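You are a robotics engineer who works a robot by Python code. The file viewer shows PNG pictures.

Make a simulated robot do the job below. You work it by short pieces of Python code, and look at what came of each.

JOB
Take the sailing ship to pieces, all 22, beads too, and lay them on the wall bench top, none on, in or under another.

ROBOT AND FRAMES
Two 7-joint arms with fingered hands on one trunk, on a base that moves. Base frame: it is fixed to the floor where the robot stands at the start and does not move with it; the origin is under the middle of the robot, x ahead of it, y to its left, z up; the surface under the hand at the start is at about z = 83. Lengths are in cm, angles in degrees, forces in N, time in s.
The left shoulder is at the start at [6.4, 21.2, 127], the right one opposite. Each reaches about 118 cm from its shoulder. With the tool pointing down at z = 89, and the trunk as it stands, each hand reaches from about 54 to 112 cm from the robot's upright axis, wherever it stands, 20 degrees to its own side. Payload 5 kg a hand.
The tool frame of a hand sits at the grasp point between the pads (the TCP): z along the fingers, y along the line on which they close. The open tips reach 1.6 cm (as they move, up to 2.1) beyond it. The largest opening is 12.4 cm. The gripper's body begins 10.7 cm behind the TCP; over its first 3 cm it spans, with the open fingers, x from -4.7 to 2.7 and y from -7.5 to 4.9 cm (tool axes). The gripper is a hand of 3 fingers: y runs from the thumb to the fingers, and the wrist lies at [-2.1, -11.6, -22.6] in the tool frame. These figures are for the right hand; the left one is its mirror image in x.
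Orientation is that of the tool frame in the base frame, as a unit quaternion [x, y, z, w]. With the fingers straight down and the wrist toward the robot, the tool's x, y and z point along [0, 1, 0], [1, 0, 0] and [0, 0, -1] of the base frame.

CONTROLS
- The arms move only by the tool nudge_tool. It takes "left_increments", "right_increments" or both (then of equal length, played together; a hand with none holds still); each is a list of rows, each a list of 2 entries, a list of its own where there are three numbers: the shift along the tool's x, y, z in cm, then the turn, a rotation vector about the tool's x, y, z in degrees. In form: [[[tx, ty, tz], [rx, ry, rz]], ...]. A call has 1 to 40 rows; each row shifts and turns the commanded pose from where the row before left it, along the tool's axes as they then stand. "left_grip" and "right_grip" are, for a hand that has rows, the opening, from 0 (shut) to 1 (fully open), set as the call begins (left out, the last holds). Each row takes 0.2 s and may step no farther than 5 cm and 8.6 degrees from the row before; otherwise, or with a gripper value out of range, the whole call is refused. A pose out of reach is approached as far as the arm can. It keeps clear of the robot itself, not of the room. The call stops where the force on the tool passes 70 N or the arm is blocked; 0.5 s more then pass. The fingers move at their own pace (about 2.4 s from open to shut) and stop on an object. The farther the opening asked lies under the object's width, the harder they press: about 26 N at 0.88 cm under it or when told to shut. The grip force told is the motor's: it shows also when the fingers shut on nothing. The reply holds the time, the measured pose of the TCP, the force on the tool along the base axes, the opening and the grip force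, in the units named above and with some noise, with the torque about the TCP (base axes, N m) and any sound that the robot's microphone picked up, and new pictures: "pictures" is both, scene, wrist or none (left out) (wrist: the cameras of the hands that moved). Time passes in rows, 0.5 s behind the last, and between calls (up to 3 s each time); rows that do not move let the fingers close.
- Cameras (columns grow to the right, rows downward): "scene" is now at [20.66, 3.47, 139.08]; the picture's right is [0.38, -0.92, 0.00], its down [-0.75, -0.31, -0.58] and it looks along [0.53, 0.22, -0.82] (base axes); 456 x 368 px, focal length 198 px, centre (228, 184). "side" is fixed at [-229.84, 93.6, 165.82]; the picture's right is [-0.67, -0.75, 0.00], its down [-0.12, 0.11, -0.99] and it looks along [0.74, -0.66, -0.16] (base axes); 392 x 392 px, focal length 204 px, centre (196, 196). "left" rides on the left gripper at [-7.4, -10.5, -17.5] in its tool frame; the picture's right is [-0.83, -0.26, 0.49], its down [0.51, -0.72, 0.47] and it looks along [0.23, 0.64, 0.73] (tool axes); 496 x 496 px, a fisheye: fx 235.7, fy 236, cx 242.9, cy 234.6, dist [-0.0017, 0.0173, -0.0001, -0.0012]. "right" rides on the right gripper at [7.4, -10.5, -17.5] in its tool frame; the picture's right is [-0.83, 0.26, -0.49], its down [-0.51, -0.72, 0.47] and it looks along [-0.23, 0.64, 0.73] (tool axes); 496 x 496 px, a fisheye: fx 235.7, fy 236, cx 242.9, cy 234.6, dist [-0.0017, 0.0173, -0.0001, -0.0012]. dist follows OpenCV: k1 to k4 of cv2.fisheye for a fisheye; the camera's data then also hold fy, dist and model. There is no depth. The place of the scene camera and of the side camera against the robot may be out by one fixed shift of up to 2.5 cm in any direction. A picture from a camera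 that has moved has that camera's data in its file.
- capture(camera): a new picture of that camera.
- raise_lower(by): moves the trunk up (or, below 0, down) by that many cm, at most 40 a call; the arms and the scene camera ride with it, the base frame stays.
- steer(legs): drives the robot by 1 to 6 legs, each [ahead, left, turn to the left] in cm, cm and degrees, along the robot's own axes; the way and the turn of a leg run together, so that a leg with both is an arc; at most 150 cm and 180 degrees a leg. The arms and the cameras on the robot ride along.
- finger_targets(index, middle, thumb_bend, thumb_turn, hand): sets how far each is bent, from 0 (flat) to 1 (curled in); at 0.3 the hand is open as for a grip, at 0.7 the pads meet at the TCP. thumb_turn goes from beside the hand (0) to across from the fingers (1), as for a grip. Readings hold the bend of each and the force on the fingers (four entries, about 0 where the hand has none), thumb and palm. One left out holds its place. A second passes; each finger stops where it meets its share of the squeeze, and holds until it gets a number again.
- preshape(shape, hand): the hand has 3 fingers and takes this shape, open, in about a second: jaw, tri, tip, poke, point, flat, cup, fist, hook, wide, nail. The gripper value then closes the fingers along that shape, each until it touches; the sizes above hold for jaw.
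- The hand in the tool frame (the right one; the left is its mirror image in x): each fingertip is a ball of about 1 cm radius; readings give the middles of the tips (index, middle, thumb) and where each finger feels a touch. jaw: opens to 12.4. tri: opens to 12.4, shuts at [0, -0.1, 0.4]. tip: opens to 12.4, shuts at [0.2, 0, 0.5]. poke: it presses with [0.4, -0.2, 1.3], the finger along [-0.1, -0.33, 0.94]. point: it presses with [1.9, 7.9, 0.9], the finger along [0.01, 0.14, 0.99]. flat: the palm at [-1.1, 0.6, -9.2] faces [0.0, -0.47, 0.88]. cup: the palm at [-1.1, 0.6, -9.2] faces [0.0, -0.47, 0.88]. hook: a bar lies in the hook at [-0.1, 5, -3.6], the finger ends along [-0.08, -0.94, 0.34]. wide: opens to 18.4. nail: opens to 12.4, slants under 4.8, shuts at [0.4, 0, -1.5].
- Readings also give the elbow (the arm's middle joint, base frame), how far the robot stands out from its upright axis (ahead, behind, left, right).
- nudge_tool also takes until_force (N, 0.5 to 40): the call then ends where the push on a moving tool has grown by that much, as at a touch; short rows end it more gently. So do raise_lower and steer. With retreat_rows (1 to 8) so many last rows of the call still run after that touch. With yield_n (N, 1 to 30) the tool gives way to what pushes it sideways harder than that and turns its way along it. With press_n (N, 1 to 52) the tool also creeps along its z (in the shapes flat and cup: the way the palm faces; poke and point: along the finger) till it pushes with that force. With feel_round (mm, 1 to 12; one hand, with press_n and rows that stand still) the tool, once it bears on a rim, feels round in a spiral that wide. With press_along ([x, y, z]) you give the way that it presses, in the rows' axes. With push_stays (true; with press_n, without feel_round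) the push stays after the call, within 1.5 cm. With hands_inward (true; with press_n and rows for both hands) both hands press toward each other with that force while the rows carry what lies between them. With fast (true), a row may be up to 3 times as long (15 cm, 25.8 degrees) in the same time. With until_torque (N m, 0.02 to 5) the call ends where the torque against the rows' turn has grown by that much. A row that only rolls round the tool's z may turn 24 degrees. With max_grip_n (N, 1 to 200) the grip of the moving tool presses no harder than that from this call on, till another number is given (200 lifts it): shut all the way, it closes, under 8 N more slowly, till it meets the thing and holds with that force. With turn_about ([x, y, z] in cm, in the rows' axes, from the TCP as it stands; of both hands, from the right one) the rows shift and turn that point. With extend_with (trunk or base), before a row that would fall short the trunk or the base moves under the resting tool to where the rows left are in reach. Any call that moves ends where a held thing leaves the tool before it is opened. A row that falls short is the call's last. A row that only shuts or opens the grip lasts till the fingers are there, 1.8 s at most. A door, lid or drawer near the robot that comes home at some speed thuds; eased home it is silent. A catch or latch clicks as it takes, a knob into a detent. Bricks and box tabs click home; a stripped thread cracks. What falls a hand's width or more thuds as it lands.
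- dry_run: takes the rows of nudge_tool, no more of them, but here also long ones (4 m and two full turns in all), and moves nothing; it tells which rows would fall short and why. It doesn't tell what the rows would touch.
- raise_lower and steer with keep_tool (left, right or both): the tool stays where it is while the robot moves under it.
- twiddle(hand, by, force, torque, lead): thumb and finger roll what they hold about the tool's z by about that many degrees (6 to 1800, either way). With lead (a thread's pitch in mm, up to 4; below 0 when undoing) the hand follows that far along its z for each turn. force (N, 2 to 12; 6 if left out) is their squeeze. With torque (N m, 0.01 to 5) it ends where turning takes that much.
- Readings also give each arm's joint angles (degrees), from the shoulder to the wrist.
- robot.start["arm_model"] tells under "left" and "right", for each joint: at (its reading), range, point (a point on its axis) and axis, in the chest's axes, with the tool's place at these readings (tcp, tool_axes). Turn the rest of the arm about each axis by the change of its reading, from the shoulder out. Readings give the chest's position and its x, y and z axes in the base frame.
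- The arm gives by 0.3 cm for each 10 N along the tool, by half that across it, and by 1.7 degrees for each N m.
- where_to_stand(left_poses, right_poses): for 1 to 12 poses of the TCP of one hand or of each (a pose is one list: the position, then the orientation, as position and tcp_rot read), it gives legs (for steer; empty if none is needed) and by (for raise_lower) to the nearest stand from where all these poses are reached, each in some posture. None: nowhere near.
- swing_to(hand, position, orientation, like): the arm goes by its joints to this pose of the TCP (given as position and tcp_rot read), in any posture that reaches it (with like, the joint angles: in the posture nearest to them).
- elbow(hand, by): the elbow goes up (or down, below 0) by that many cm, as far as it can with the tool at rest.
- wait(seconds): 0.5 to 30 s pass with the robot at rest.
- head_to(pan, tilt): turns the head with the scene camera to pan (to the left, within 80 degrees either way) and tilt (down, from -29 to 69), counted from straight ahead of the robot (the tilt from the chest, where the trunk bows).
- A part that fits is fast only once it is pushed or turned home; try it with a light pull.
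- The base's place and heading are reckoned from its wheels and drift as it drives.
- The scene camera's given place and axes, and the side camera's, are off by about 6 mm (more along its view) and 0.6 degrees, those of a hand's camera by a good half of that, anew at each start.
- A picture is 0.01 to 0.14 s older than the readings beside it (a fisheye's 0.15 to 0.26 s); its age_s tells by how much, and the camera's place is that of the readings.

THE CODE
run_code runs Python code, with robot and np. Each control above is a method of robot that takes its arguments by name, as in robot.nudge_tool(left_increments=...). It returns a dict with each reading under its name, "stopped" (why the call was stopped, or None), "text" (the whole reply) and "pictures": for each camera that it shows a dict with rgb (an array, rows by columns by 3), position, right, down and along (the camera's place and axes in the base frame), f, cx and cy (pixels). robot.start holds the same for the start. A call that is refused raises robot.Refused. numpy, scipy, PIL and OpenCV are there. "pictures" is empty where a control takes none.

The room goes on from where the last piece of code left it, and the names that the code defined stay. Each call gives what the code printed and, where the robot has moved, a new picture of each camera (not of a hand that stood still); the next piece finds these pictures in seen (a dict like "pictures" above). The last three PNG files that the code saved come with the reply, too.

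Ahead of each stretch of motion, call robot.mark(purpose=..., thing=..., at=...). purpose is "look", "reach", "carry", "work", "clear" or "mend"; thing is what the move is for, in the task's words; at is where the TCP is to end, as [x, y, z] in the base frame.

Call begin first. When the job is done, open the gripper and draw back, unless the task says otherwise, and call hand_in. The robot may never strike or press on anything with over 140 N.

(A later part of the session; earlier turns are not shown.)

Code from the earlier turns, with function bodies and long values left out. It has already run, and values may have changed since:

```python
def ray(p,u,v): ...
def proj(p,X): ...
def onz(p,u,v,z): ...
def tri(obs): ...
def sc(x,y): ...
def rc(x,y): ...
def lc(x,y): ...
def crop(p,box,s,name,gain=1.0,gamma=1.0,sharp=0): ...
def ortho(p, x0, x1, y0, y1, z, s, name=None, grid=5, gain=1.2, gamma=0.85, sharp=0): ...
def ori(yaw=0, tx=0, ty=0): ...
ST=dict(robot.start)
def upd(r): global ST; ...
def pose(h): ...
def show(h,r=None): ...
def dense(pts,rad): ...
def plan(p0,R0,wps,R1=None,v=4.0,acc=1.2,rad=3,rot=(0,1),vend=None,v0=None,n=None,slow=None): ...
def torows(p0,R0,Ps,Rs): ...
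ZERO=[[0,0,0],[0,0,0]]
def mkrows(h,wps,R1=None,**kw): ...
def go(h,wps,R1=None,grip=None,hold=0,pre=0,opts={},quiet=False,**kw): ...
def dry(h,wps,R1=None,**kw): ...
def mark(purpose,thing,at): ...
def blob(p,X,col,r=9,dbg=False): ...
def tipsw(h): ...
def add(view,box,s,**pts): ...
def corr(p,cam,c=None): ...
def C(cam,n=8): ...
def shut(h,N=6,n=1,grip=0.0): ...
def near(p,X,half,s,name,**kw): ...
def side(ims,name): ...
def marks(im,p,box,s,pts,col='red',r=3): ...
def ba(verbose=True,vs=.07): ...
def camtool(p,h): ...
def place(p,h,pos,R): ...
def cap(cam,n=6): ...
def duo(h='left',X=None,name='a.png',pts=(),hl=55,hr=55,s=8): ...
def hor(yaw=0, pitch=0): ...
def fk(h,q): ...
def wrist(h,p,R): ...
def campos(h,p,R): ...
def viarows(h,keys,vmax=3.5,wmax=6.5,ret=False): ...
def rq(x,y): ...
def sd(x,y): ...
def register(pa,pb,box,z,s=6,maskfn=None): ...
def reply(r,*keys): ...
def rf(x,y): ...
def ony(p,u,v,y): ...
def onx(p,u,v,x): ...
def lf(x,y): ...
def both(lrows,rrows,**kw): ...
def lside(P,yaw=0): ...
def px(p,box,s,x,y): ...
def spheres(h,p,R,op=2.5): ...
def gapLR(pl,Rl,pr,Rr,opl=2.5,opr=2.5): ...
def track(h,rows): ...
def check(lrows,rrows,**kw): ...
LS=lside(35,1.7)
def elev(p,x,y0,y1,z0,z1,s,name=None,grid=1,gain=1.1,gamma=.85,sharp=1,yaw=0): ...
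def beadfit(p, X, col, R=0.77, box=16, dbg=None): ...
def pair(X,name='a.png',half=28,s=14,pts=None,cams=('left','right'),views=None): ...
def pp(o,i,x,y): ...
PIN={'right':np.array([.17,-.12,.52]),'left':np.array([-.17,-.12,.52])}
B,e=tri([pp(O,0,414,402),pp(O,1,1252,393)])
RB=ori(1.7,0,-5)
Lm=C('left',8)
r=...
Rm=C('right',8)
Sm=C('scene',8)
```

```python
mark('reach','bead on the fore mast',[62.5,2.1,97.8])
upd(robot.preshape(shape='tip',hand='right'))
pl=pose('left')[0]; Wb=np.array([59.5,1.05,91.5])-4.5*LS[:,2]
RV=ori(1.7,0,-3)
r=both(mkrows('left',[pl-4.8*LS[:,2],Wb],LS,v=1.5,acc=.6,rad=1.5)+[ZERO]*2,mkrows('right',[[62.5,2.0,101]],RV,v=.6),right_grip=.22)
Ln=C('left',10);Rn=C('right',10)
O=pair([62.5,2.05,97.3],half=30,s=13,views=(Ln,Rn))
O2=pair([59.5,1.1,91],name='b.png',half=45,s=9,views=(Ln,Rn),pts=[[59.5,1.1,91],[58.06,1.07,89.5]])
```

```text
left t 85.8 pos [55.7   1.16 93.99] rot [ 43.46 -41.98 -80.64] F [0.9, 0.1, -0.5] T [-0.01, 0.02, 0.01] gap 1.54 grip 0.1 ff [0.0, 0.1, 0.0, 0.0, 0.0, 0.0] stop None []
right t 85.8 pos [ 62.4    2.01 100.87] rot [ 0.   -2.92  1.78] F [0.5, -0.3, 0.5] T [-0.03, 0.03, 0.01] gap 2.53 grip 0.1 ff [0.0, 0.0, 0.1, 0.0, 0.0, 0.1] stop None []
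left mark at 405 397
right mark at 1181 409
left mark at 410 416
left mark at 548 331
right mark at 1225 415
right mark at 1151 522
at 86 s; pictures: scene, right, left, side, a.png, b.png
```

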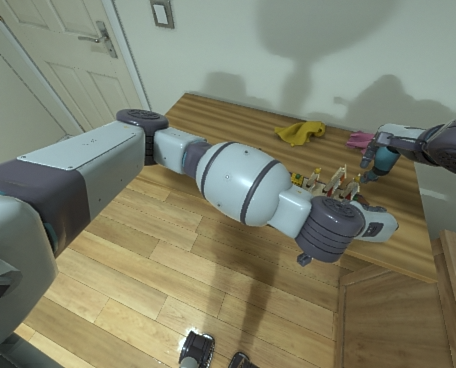

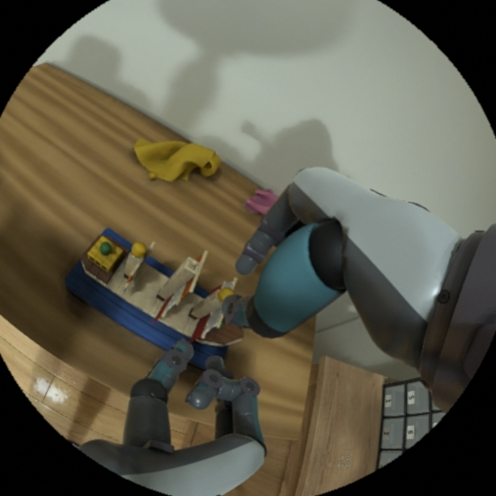

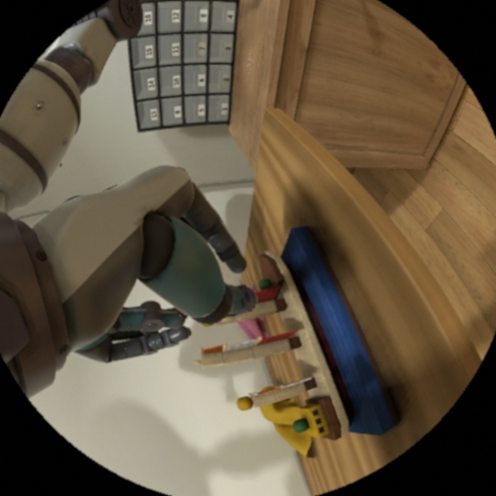

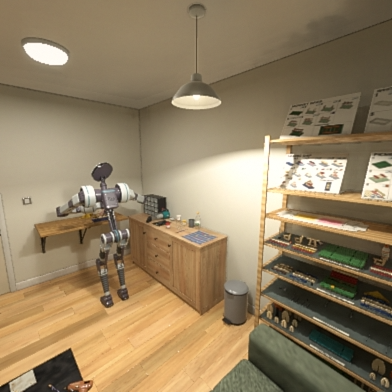

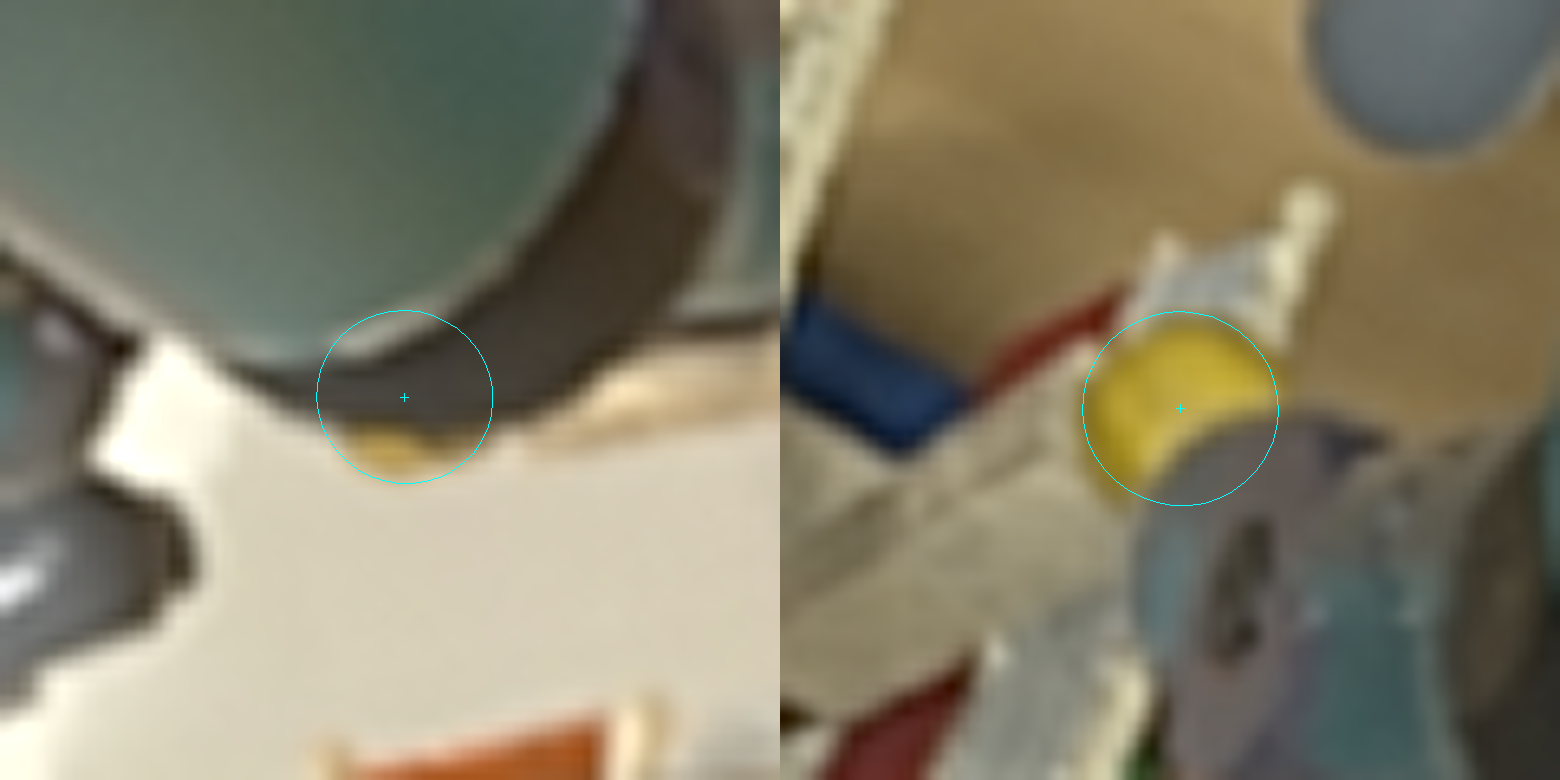

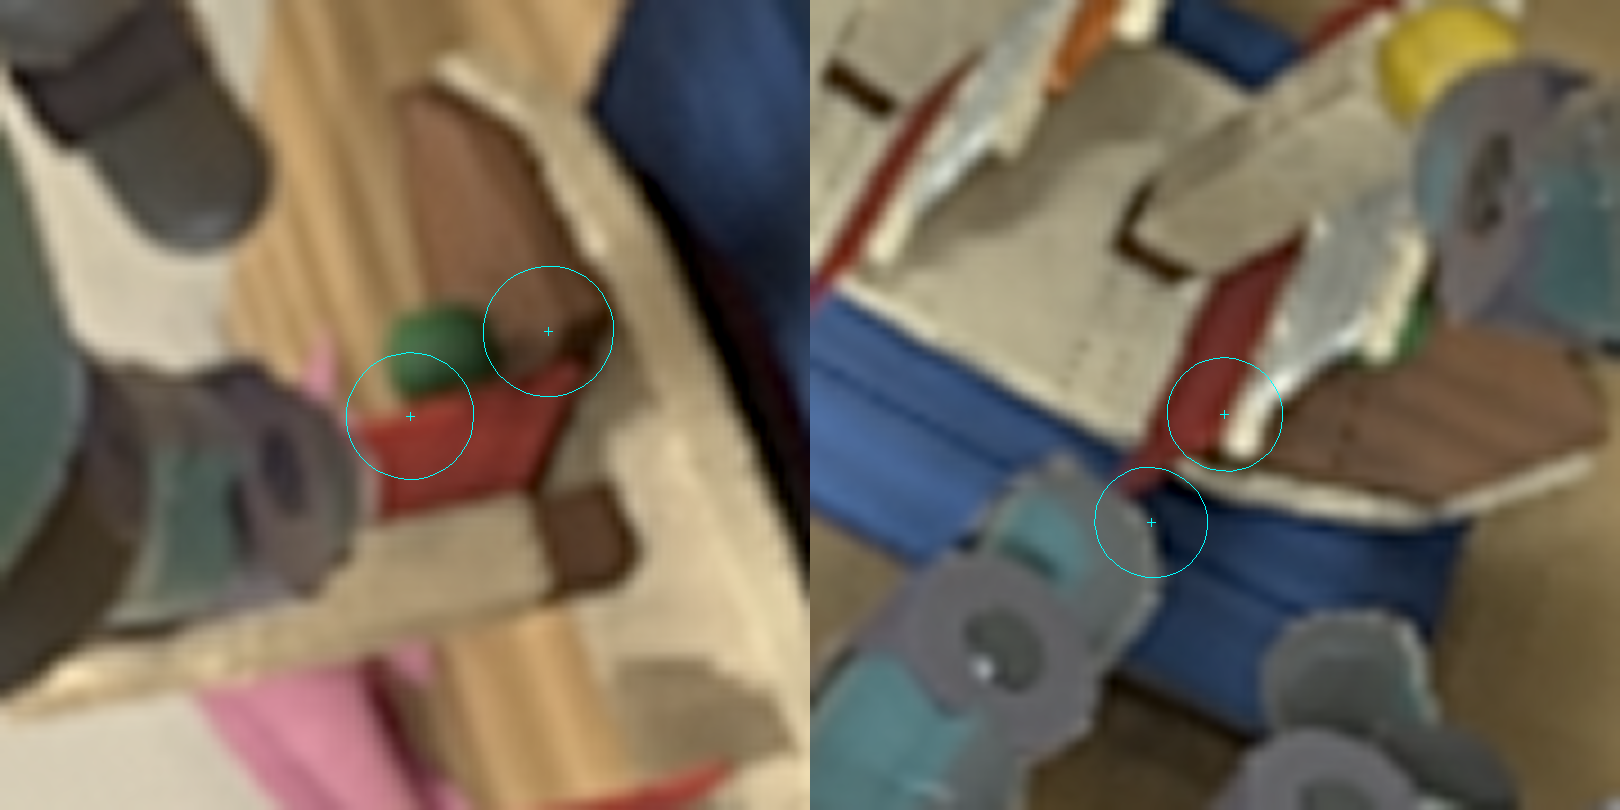

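```python
c,e=tri([pp(O2,0,582,357),pp(O2,1,1130,497)]);print(c,e)
print(tri([pp(O,0,405,393),pp(O,1,1182,420)]))
W=np.array([59.6,c[1]-.2,91.5]); mark('reach','lowest sail of the fore mast',W)
r=go('left',[W-2.5*LS[:,2],W],LS,v=1.2,acc=.5); print(tipsw('left'))
r=shut('left',10,n=2); reply(r,'left_touch','left_mean force')
O=pair([62.5,2.05,97.3],half=30,s=13)
```

```text
[58.36  1.37 89.1 ] [0.01 0.01]
(array([62.42,  2.02, 97.29]), array([0.02, 0.02]))
left t 87.2 pos [59.62  0.92 91.63] rot [ 43.46 -42.35 -81.18] F [0.2, -0.2, -0.2] T [-0.01, 0.02, 0.01] gap 1.54 grip 0.1 ff [0.1, 0.0, 0.0, 0.0, 0.0, 0.0] stop None []
[[60.02 -0.94 91.11]
 [55.73  1.2  95.98]
 [59.89  2.81 91.39]]
left t 88.6 pos [59.62  0.92 91.62] rot [ 43.37 -42.44 -81.18] F [0.5, 0.6, 0.3] T [-0.03, 0.03, 0.01] gap 0.0 grip 10.0 ff [8.0, 0.0, 0.0, 0.1, 8.0, 0.0] stop None []
  tips [[59.73, 0.84, 91.16], [55.3, 1.26, 96.2], [59.79, 1.86, 91.45]]
{'left_touch': [[-0.36, -0.32, 0.45], None, [0.03, -0.43, 0.26]], 'left_mean force': [-0.11, 0.01, 0.02]}
left mark at 407 399
right mark at 1181 409
at 89 s; pictures: scene, left, side, a.png
```

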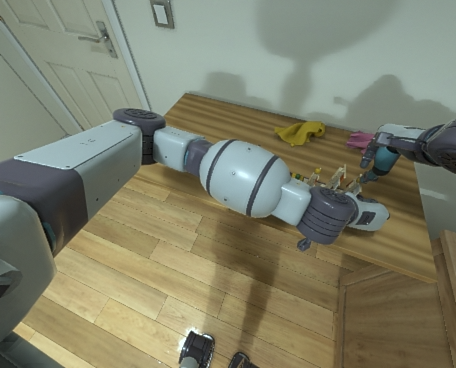

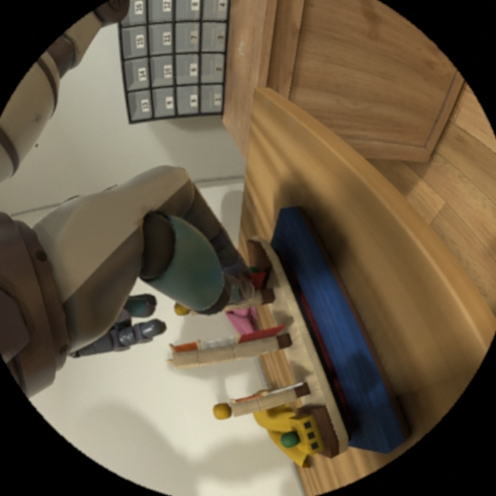

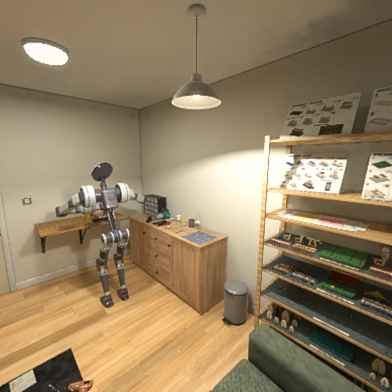

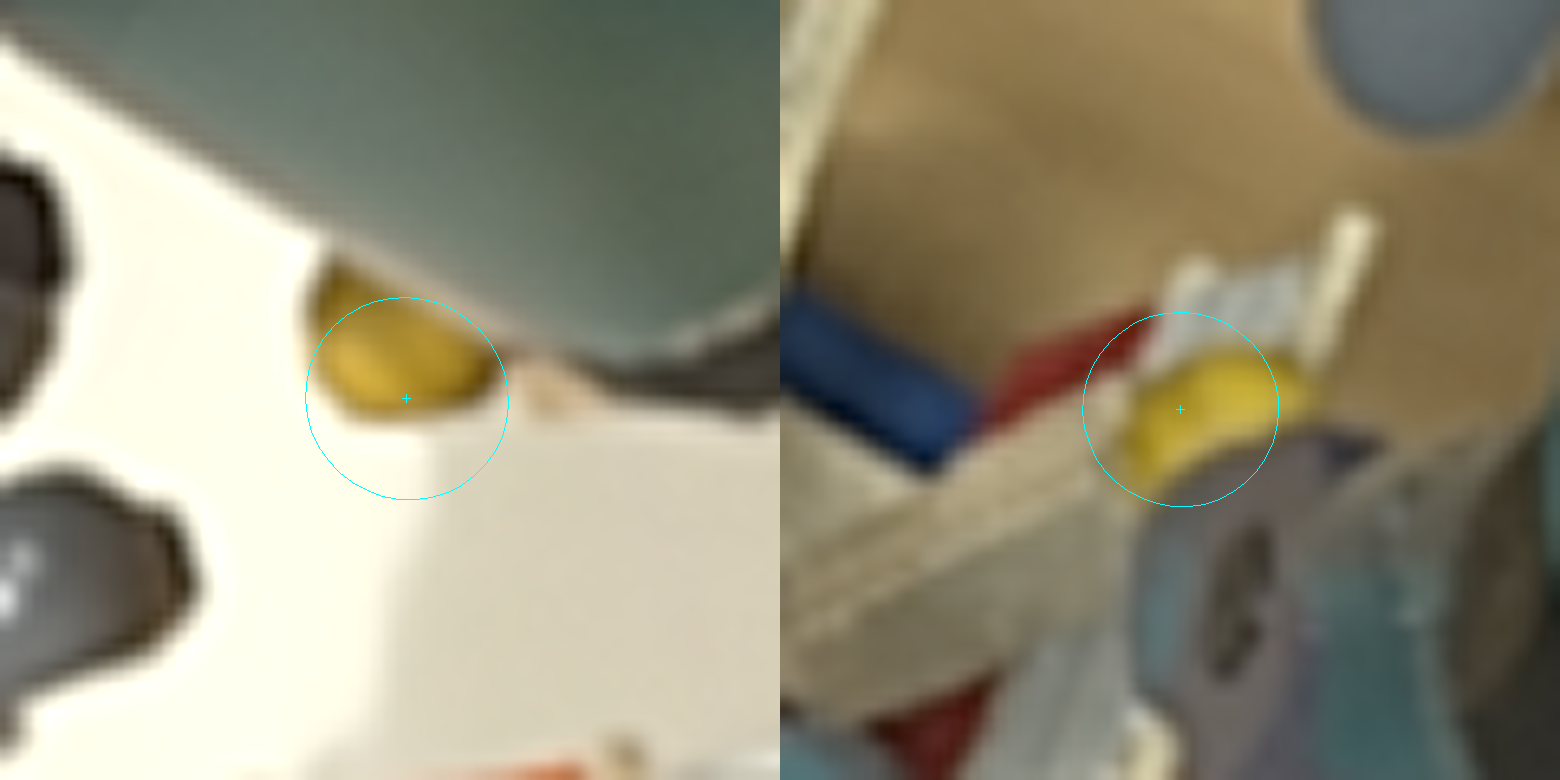

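```python
B,e=tri([pp(O,0,405,325),pp(O,1,1218,445)]);print(B,e)
T=B+[0,0,.12]-RV@PIN['right']
mark('reach','bead on the fore mast',T)
r=go('right',[T+[0,0,1.5],T],RV,v=.9,acc=.35,rad=1,hold=1); print('want',T,'tips',tipsw('right'))
def pinpt(h):
    p,R=pose(h); return p+R@PIN[h]
O=pair(pinpt('right'),half=40,s=10,pts=[pinpt('right')]+list(tipsw('right')[[0,2]]))
```

```text
[62.4   1.56 97.21] [0.07 0.07]
right t 90.4 pos [62.46  1.56 97.97] rot [ 0.   -2.92  1.78] F [-0.7, -0.4, 0.2] T [-0.02, -0.01, -0.02] gap 2.51 grip 0.0 ff [0.1, 0.1, 0.0, 0.0, 0.6, 0.0] stop None []
want [62.5   1.4  97.86] tips [[ 64.78   1.87  97.65]
 [ 61.81   0.22 103.66]
 [ 60.13   1.43  97.47]]
left mark at 413 414
left mark at 430 516
left mark at 371 288
right mark at 1211 415
right mark at 1278 197
right mark at 1171 637
at 90 s; pictures: scene, right, side, a.png
```

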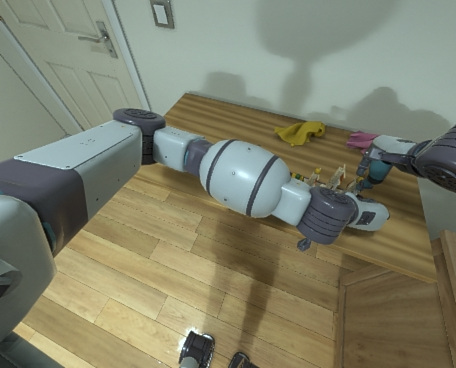

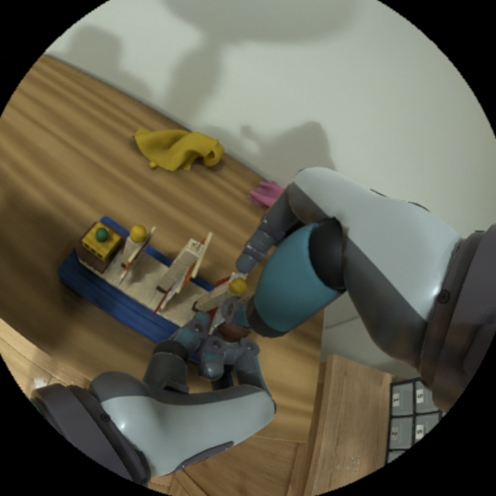

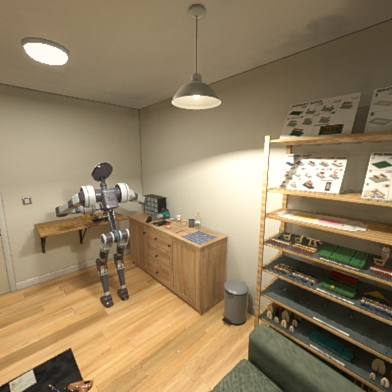

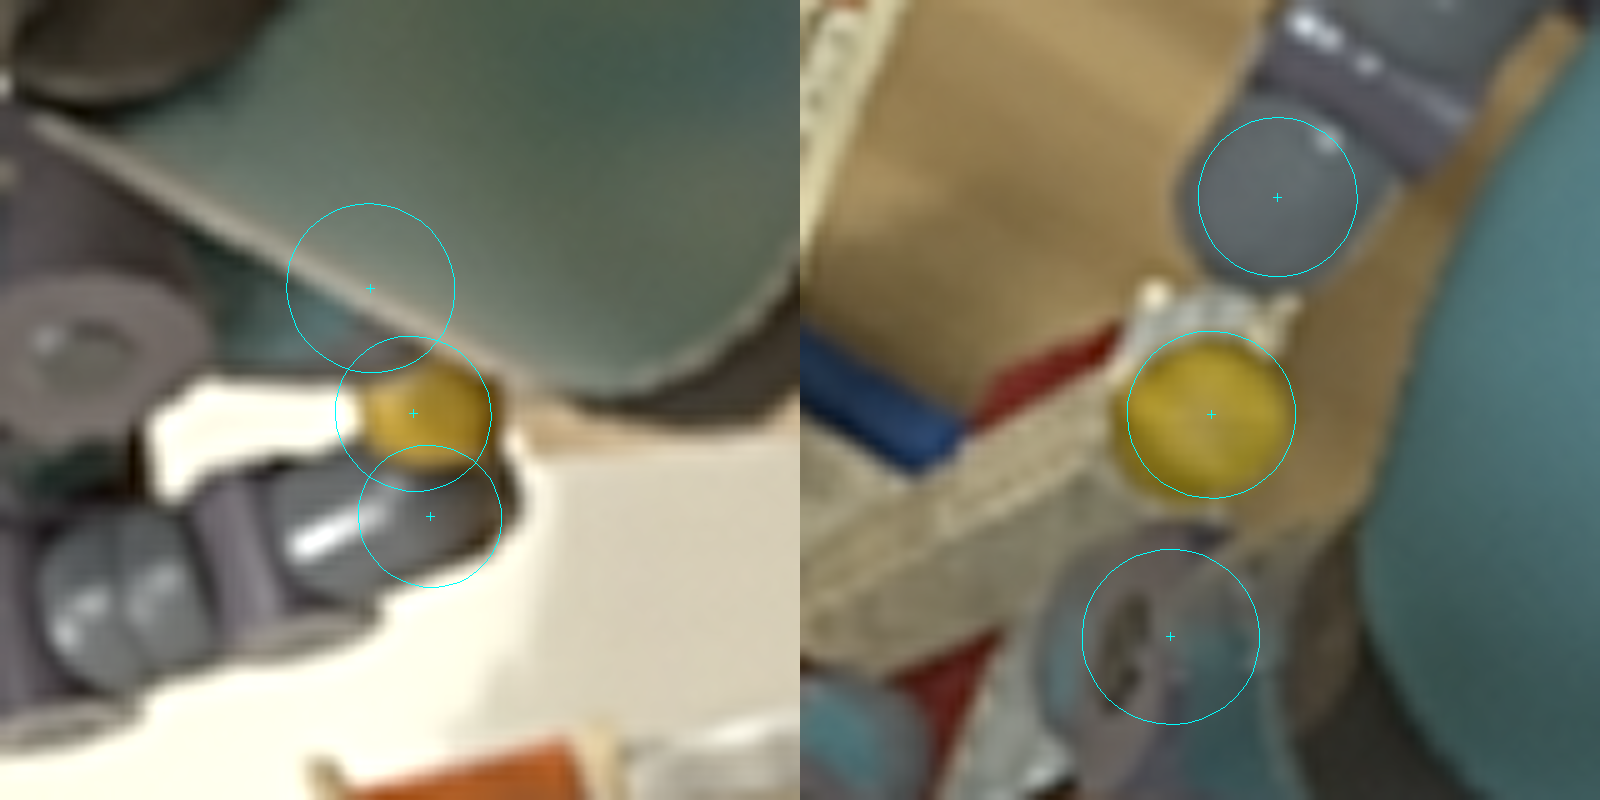

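```python
r=shut('right',7.5,n=5); reply(r,'right_touch','right_fingertips','right_mean force','left_mean force','left_finger forces')
O=pair(pinpt('right'),half=40,s=10,pts=[pinpt('right')]+list(tipsw('right')[[0,2]]))
```

```text
right t 92.8 pos [62.59  1.49 98.1 ] rot [ 0.   -3.08  1.78] F [1.1, 0.3, 3.9] T [0.01, 0.05, -0.02] gap 0.49 grip 7.3 ff [6.8, 0.0, 0.0, 0.0, 5.9, 0.1] stop None []
  tips [[63.7, 1.95, 97.65], [61.9, 0.24, 105.09], [61.51, 1.35, 97.79]]
{'right_touch': [[0.41, 0.73, 0.62], None, [-0.05, -0.62, 0.47]], 'right_fingertips': [[0.43, 1.1, 0.51], [-1.23, -0.35, -7.02], [-0.11, -1.1, 0.25]], 'right_mean force': [0.04, 0.05, 2.56], 'left_mean force': [-0.08, 0.34, 0.56], 'left_finger forces': [13.0, 0.1, 0.0, 0.0, 11.7, 0.0]}
left mark at 412 415
left mark at 427 487
left mark at 371 349
right mark at 1211 415
right mark at 1224 293
right mark at 1222 512
at 95 s; pictures: scene, right, side, a.png
```

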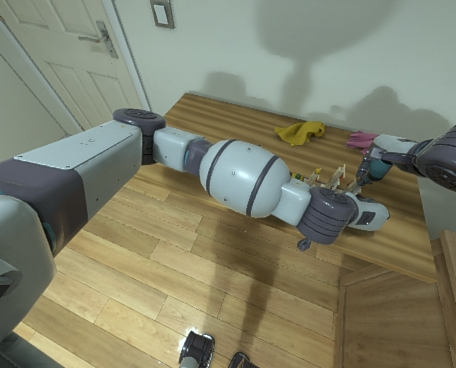

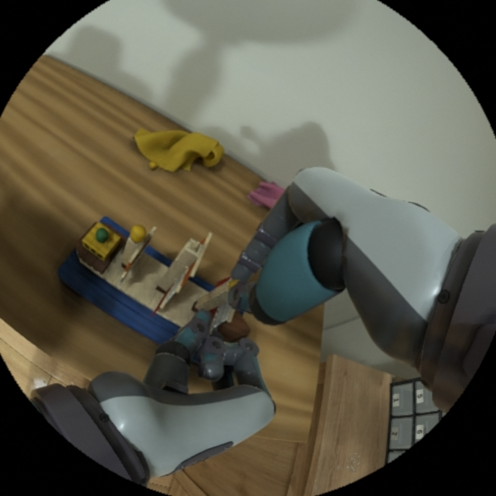

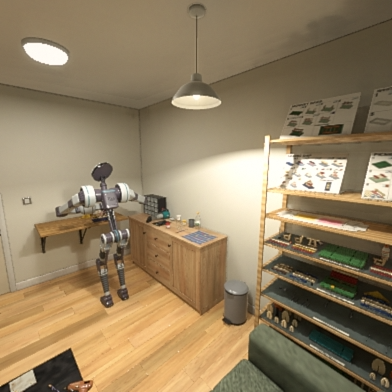

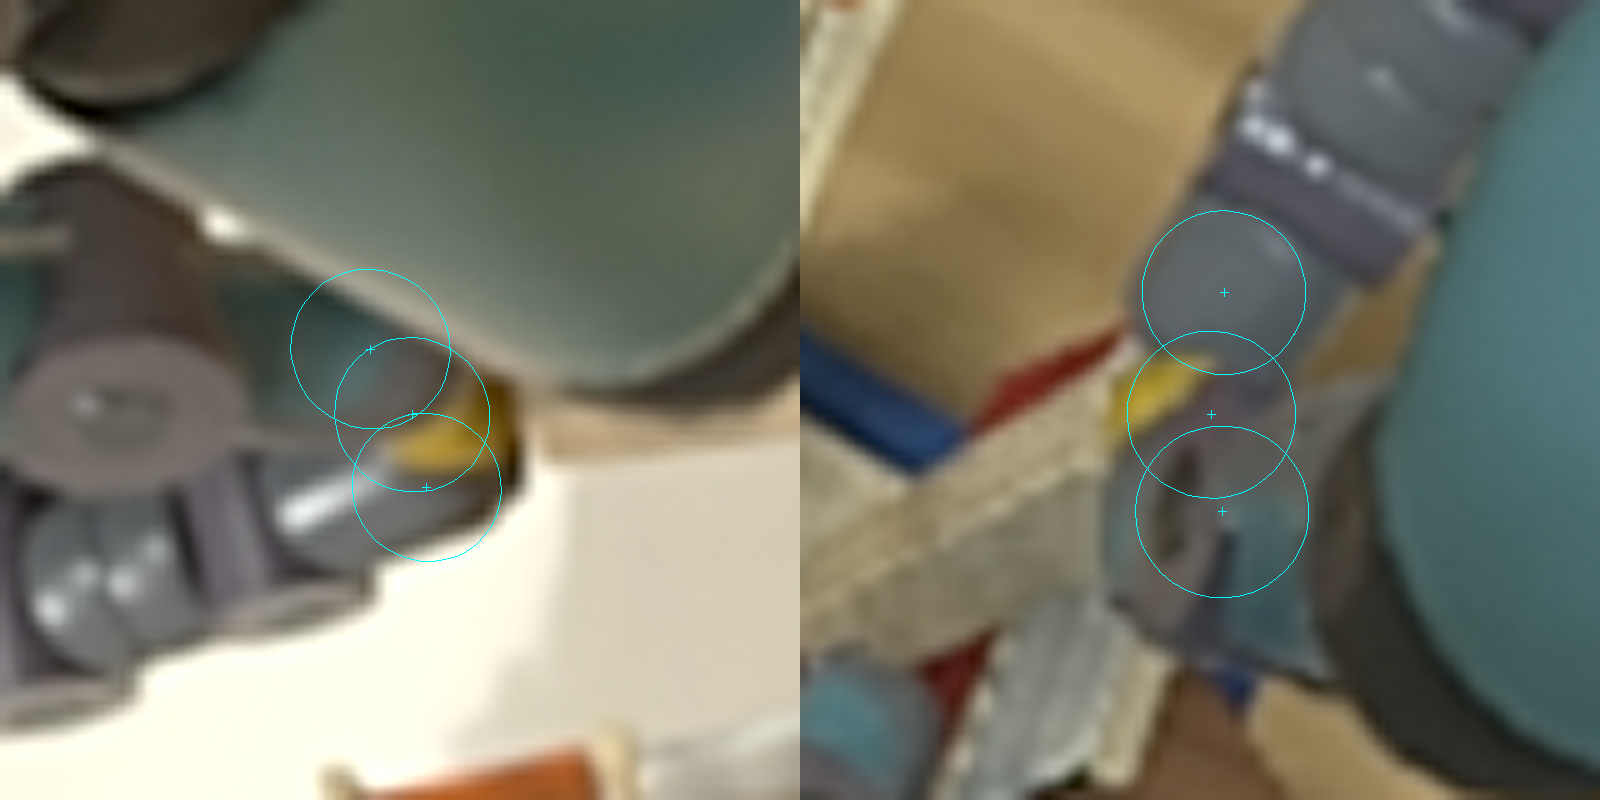

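```python
mark('mend','bead on the fore mast',[62.5,1.48,97.5])
r=go('right',[[62.5,1.5,97.42]],RV,grip=.15,pre=2,v=.35,acc=.3,hold=1); reply(r,'right_touch','right_mean force'); print(tipsw('right'))
O=pair(pinpt('right'),half=40,s=10,pts=[pinpt('right')]+list(tipsw('right')[[0,2]]))
```

```text
right t 97.6 pos [62.42  1.45 97.27] rot [-0.08 -2.84  1.94] F [-0.4, 1.2, 0.9] T [-0.02, 0.0, 0.02] gap 2.09 grip 1.6 ff [0.8, 0.1, 0.1, 0.1, 0.7, 0.1] stop None []
{'right_touch': [[-0.51, 1.96, 1.29], None, [-0.65, -2.18, 1.43]], 'right_mean force': None}
[[ 64.37   1.73  96.85]
 [ 61.66   0.11 102.9 ]
 [ 60.49   1.51  96.89]]
left mark at 410 407
left mark at 426 495
left mark at 368 321
right mark at 1211 415
right mark at 1266 233
right mark at 1172 583
at 98 s; pictures: scene, right, side, a.png
```

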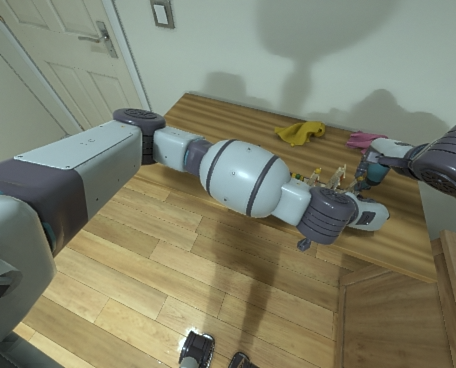

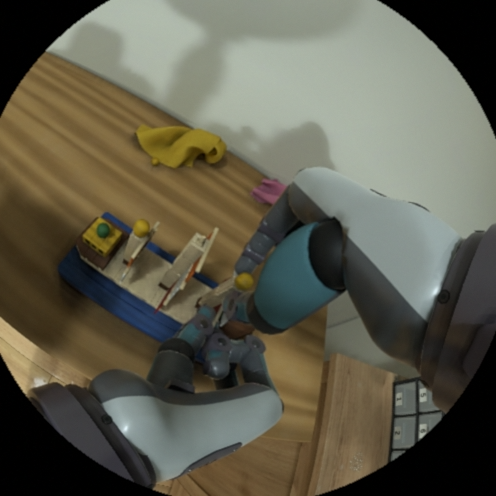

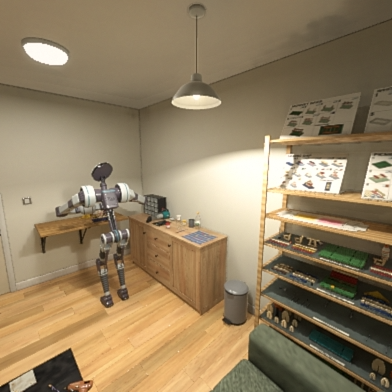

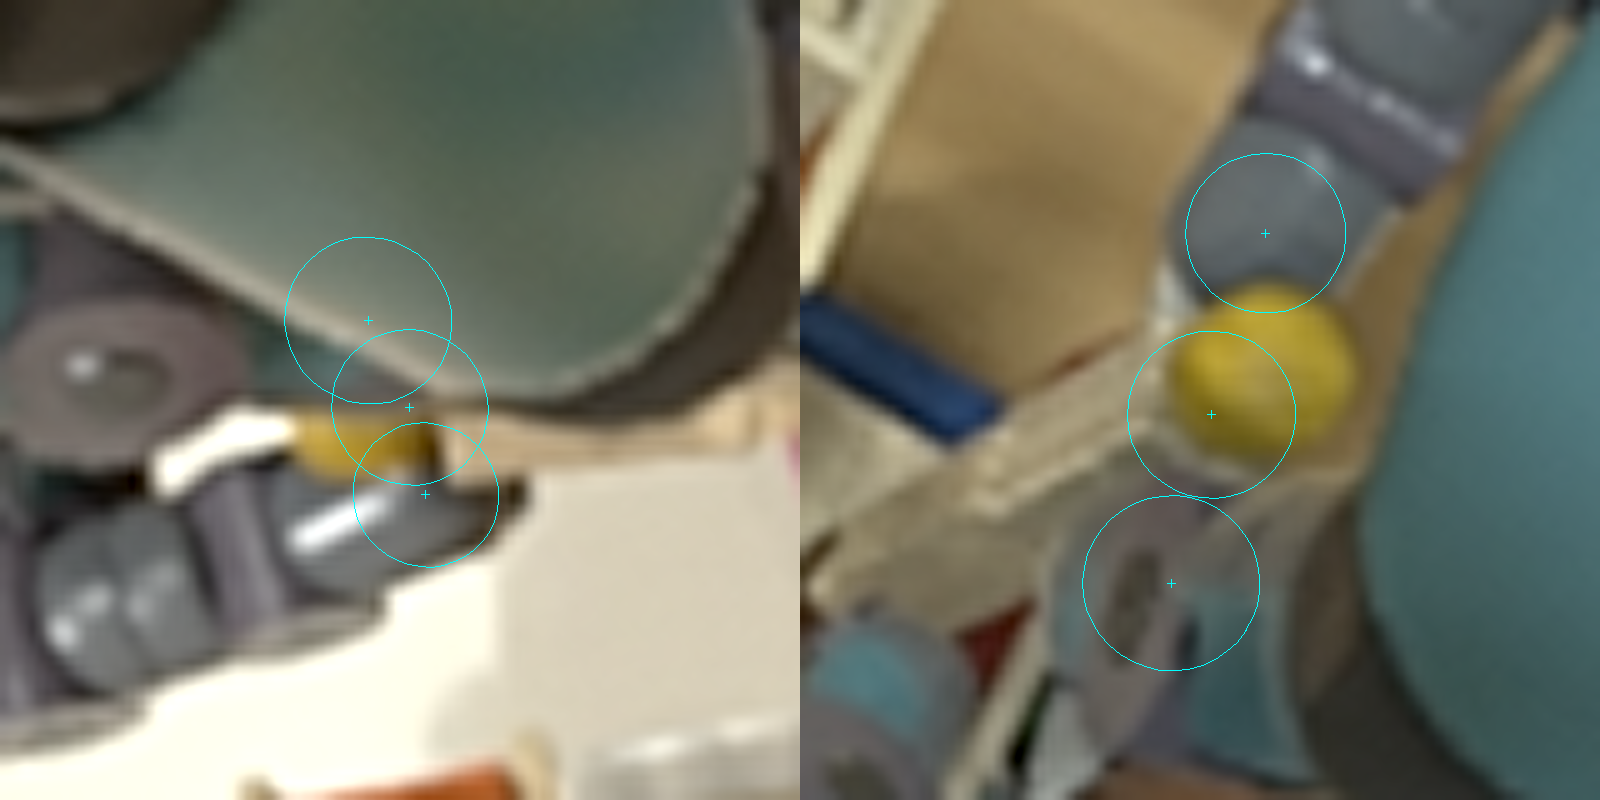

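```python
B,e=tri([pp(O,0,366,408),pp(O,1,1262,370)]);print(B,e,pinpt('right'),B-pinpt('right'))
p,R=pose('right');print('in tool',R.T@(B-p))
print('right ray at z',[onz(*pp(O,1,1262,370),z) for z in(97.1,97.2,97.3)])
```

```text
[62.71  1.42 97.2 ] [0.05 0.05] [62.32  1.62 96.74] [ 0.39 -0.2   0.45]
in tool [-0.04  0.28  0.09]
right ray at z [array([62.79,  1.42, 97.1 ]), array([62.72,  1.46, 97.2 ]), array([62.65,  1.51, 97.3 ])]
at 98 s; pictures: none, as the robot has not moved
```

```python
r=go('right',[[62.68,1.39,97.45]],RV,v=.3,acc=.3)
r=shut('right',5.5,n=4); reply(r,'right_touch','right_fingertips','right_mean force','left_mean force','left_finger forces')
O=pair(pinpt('right'),half=40,s=10,pts=[pinpt('right')]+list(tipsw('right')[[0,2]]))
```

```text
right t 98.7 pos [62.73  1.37 97.31] rot [ 0.   -2.92  1.38] F [-0.1, 1.8, 1.1] T [0.01, 0.04, -0.02] gap 1.78 grip 2.5 ff [0.5, 0.1, 0.1, 0.0, 0.6, 0.0] stop None []
right t 100.2 pos [62.74  1.41 97.34] rot [-0.16 -2.92  1.38] F [0.1, 1.3, 0.0] T [0.01, 0.06, 0.02] gap 1.61 grip 3.3 ff [1.0, 0.0, 0.1, 0.0, 1.1, 0.0] stop None []
  tips [[64.25, 1.76, 97.01], [61.98, 0.22, 103.69], [61.18, 1.5, 96.94]]
{'right_touch': [[-0.39, 1.67, 1.22], None, [-0.65, -1.65, 1.47]], 'right_fingertips': [[0.31, 1.5, 0.41], [-1.19, -0.46, -6.38], [0.13, -1.58, 0.32]], 'right_mean force': [0.1, 1.15, 0.24], 'left_mean force': [-0.08, 0.66, 0.08], 'left_finger forces': [3.8, 0.0, 0.1, 0.0, 4.7, 0.0]}
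left mark at 407 409
left mark at 411 487
left mark at 374 343
right mark at 1211 415
right mark at 1251 261
right mark at 1181 549
at 101 s; pictures: scene, right, side, a.png
```

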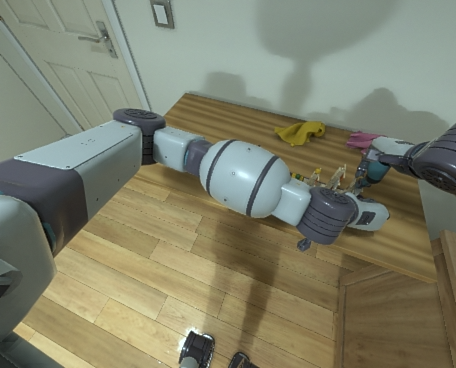

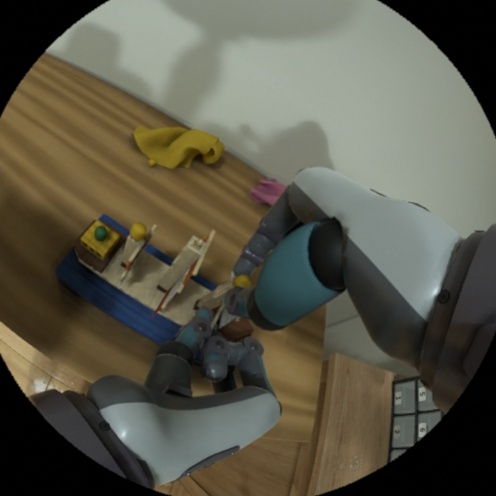

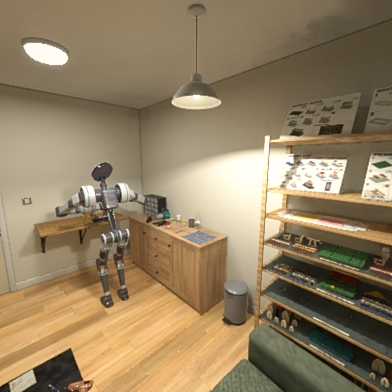

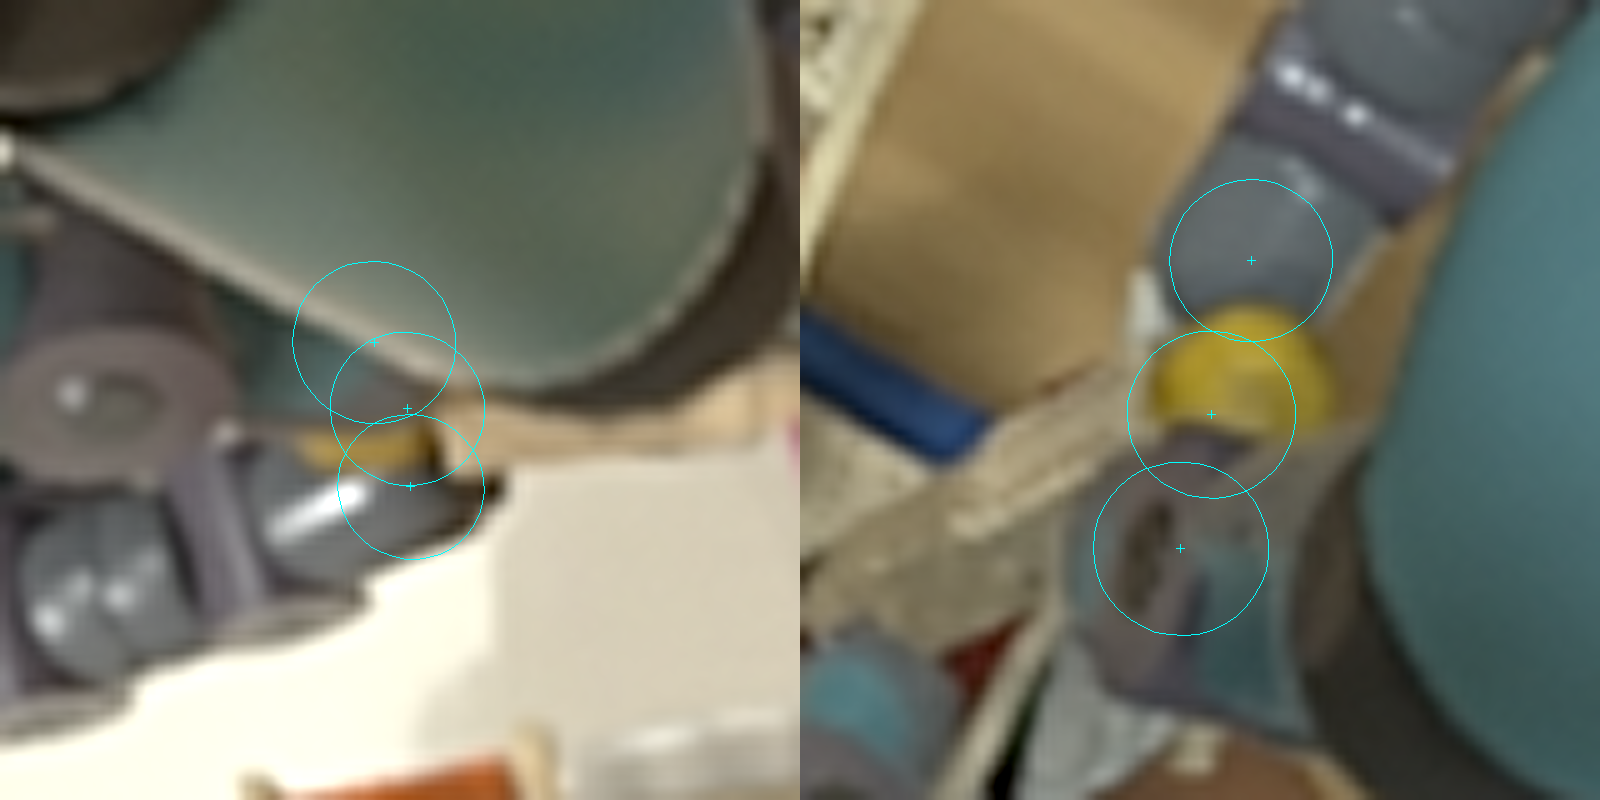

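```python
r=go('right',[pose('right')[0]+[0,-.03,.15]],v=.3,hold=3); reply(r,'right_touch','right_fingertips','right_mean force','left_mean force','left_finger forces','left_touch')
O=pair(pinpt('right'),half=40,s=10,pts=[pinpt('right')]+list(tipsw('right')[[0,2]]))
```

```text
right t 102.3 pos [62.77  1.38 97.55] rot [-0.16 -2.92  1.38] F [-0.9, 1.1, 0.1] T [0.07, 0.02, 0.0] gap 1.68 grip 2.8 ff [0.6, 0.0, 0.1, 0.0, 0.6, 0.0] stop None []
{'right_touch': [[-0.42, 1.47, 1.38], None, [-0.59, -1.47, 1.37]], 'right_fingertips': [[0.31, 1.5, 0.41], [-1.19, -0.46, -6.38], [0.12, -1.51, 0.15]], 'right_mean force': [-0.1, 1.35, 0.45], 'left_mean force': [-0.15, 1.18, 0.82], 'left_finger forces': [9.4, 0.0, 0.0, 0.1, 10.7, 0.0], 'left_touch': [[-0.39, -0.53, 0.37], None, [0.41, -0.55, 0.35]]}
left mark at 407 409
left mark at 411 487
left mark at 355 348
right mark at 1211 415
right mark at 1251 261
right mark at 1193 538
at 102 s; pictures: scene, side, a.png
```

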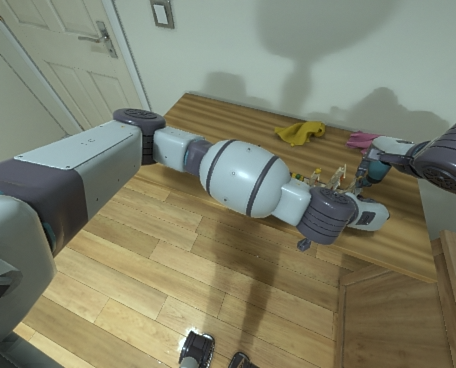

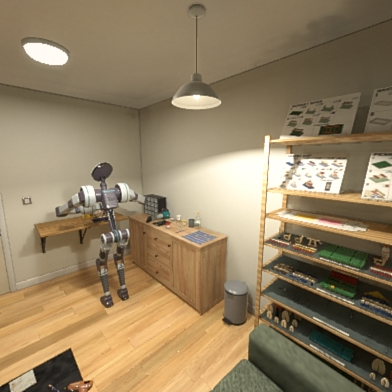

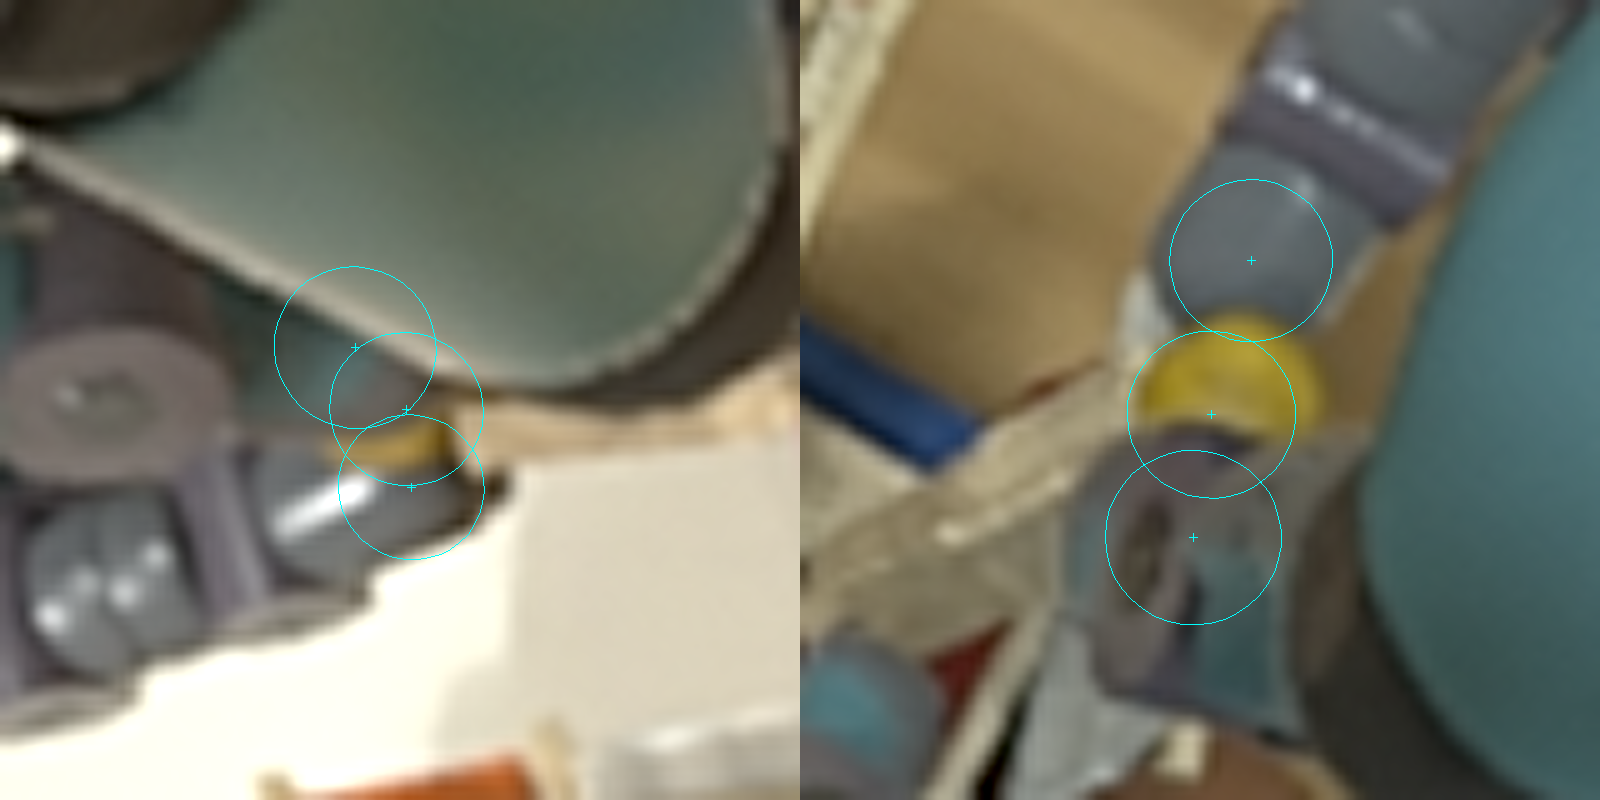

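```python
r=go('right',[pose('right')[0]+[0,.05,.12]],v=.3,hold=4,grip=0.0,opts=dict(max_grip_n=7)); reply(r,'right_touch','right_fingertips','right_mean force','left_mean force','left_finger forces','left_touch')
O=pair(pinpt('right'),half=40,s=10,pts=[pinpt('right')]+list(tipsw('right')[[0,2]]))
```

```text
right t 103.7 pos [62.77  1.51 97.82] rot [ 0.   -2.92  1.13] F [-0.7, 0.8, -0.7] T [0.0, 0.02, -0.04] gap 1.55 grip 3.1 ff [0.0, 0.0, 0.0, 0.0, 1.5, 0.0] stop None []
{'right_touch': [None, None, [-0.65, -1.7, 1.42]], 'right_fingertips': [[0.31, 1.5, 0.41], [-1.19, -0.46, -6.38], [0.11, -1.52, 0.24]], 'right_mean force': [-0.08, 0.84, 0.65], 'left_mean force': [-0.31, 0.53, 0.44], 'left_finger forces': [4.2, 0.0, 0.0, 0.0, 4.8, 0.0], 'left_touch': [[-0.39, -0.2, 0.44], None, [0.22, -0.29, 0.44]]}
left mark at 410 408
left mark at 416 484
left mark at 367 345
right mark at 1211 415
right mark at 1251 261
right mark at 1189 542
at 104 s; pictures: scene, side, a.png
```

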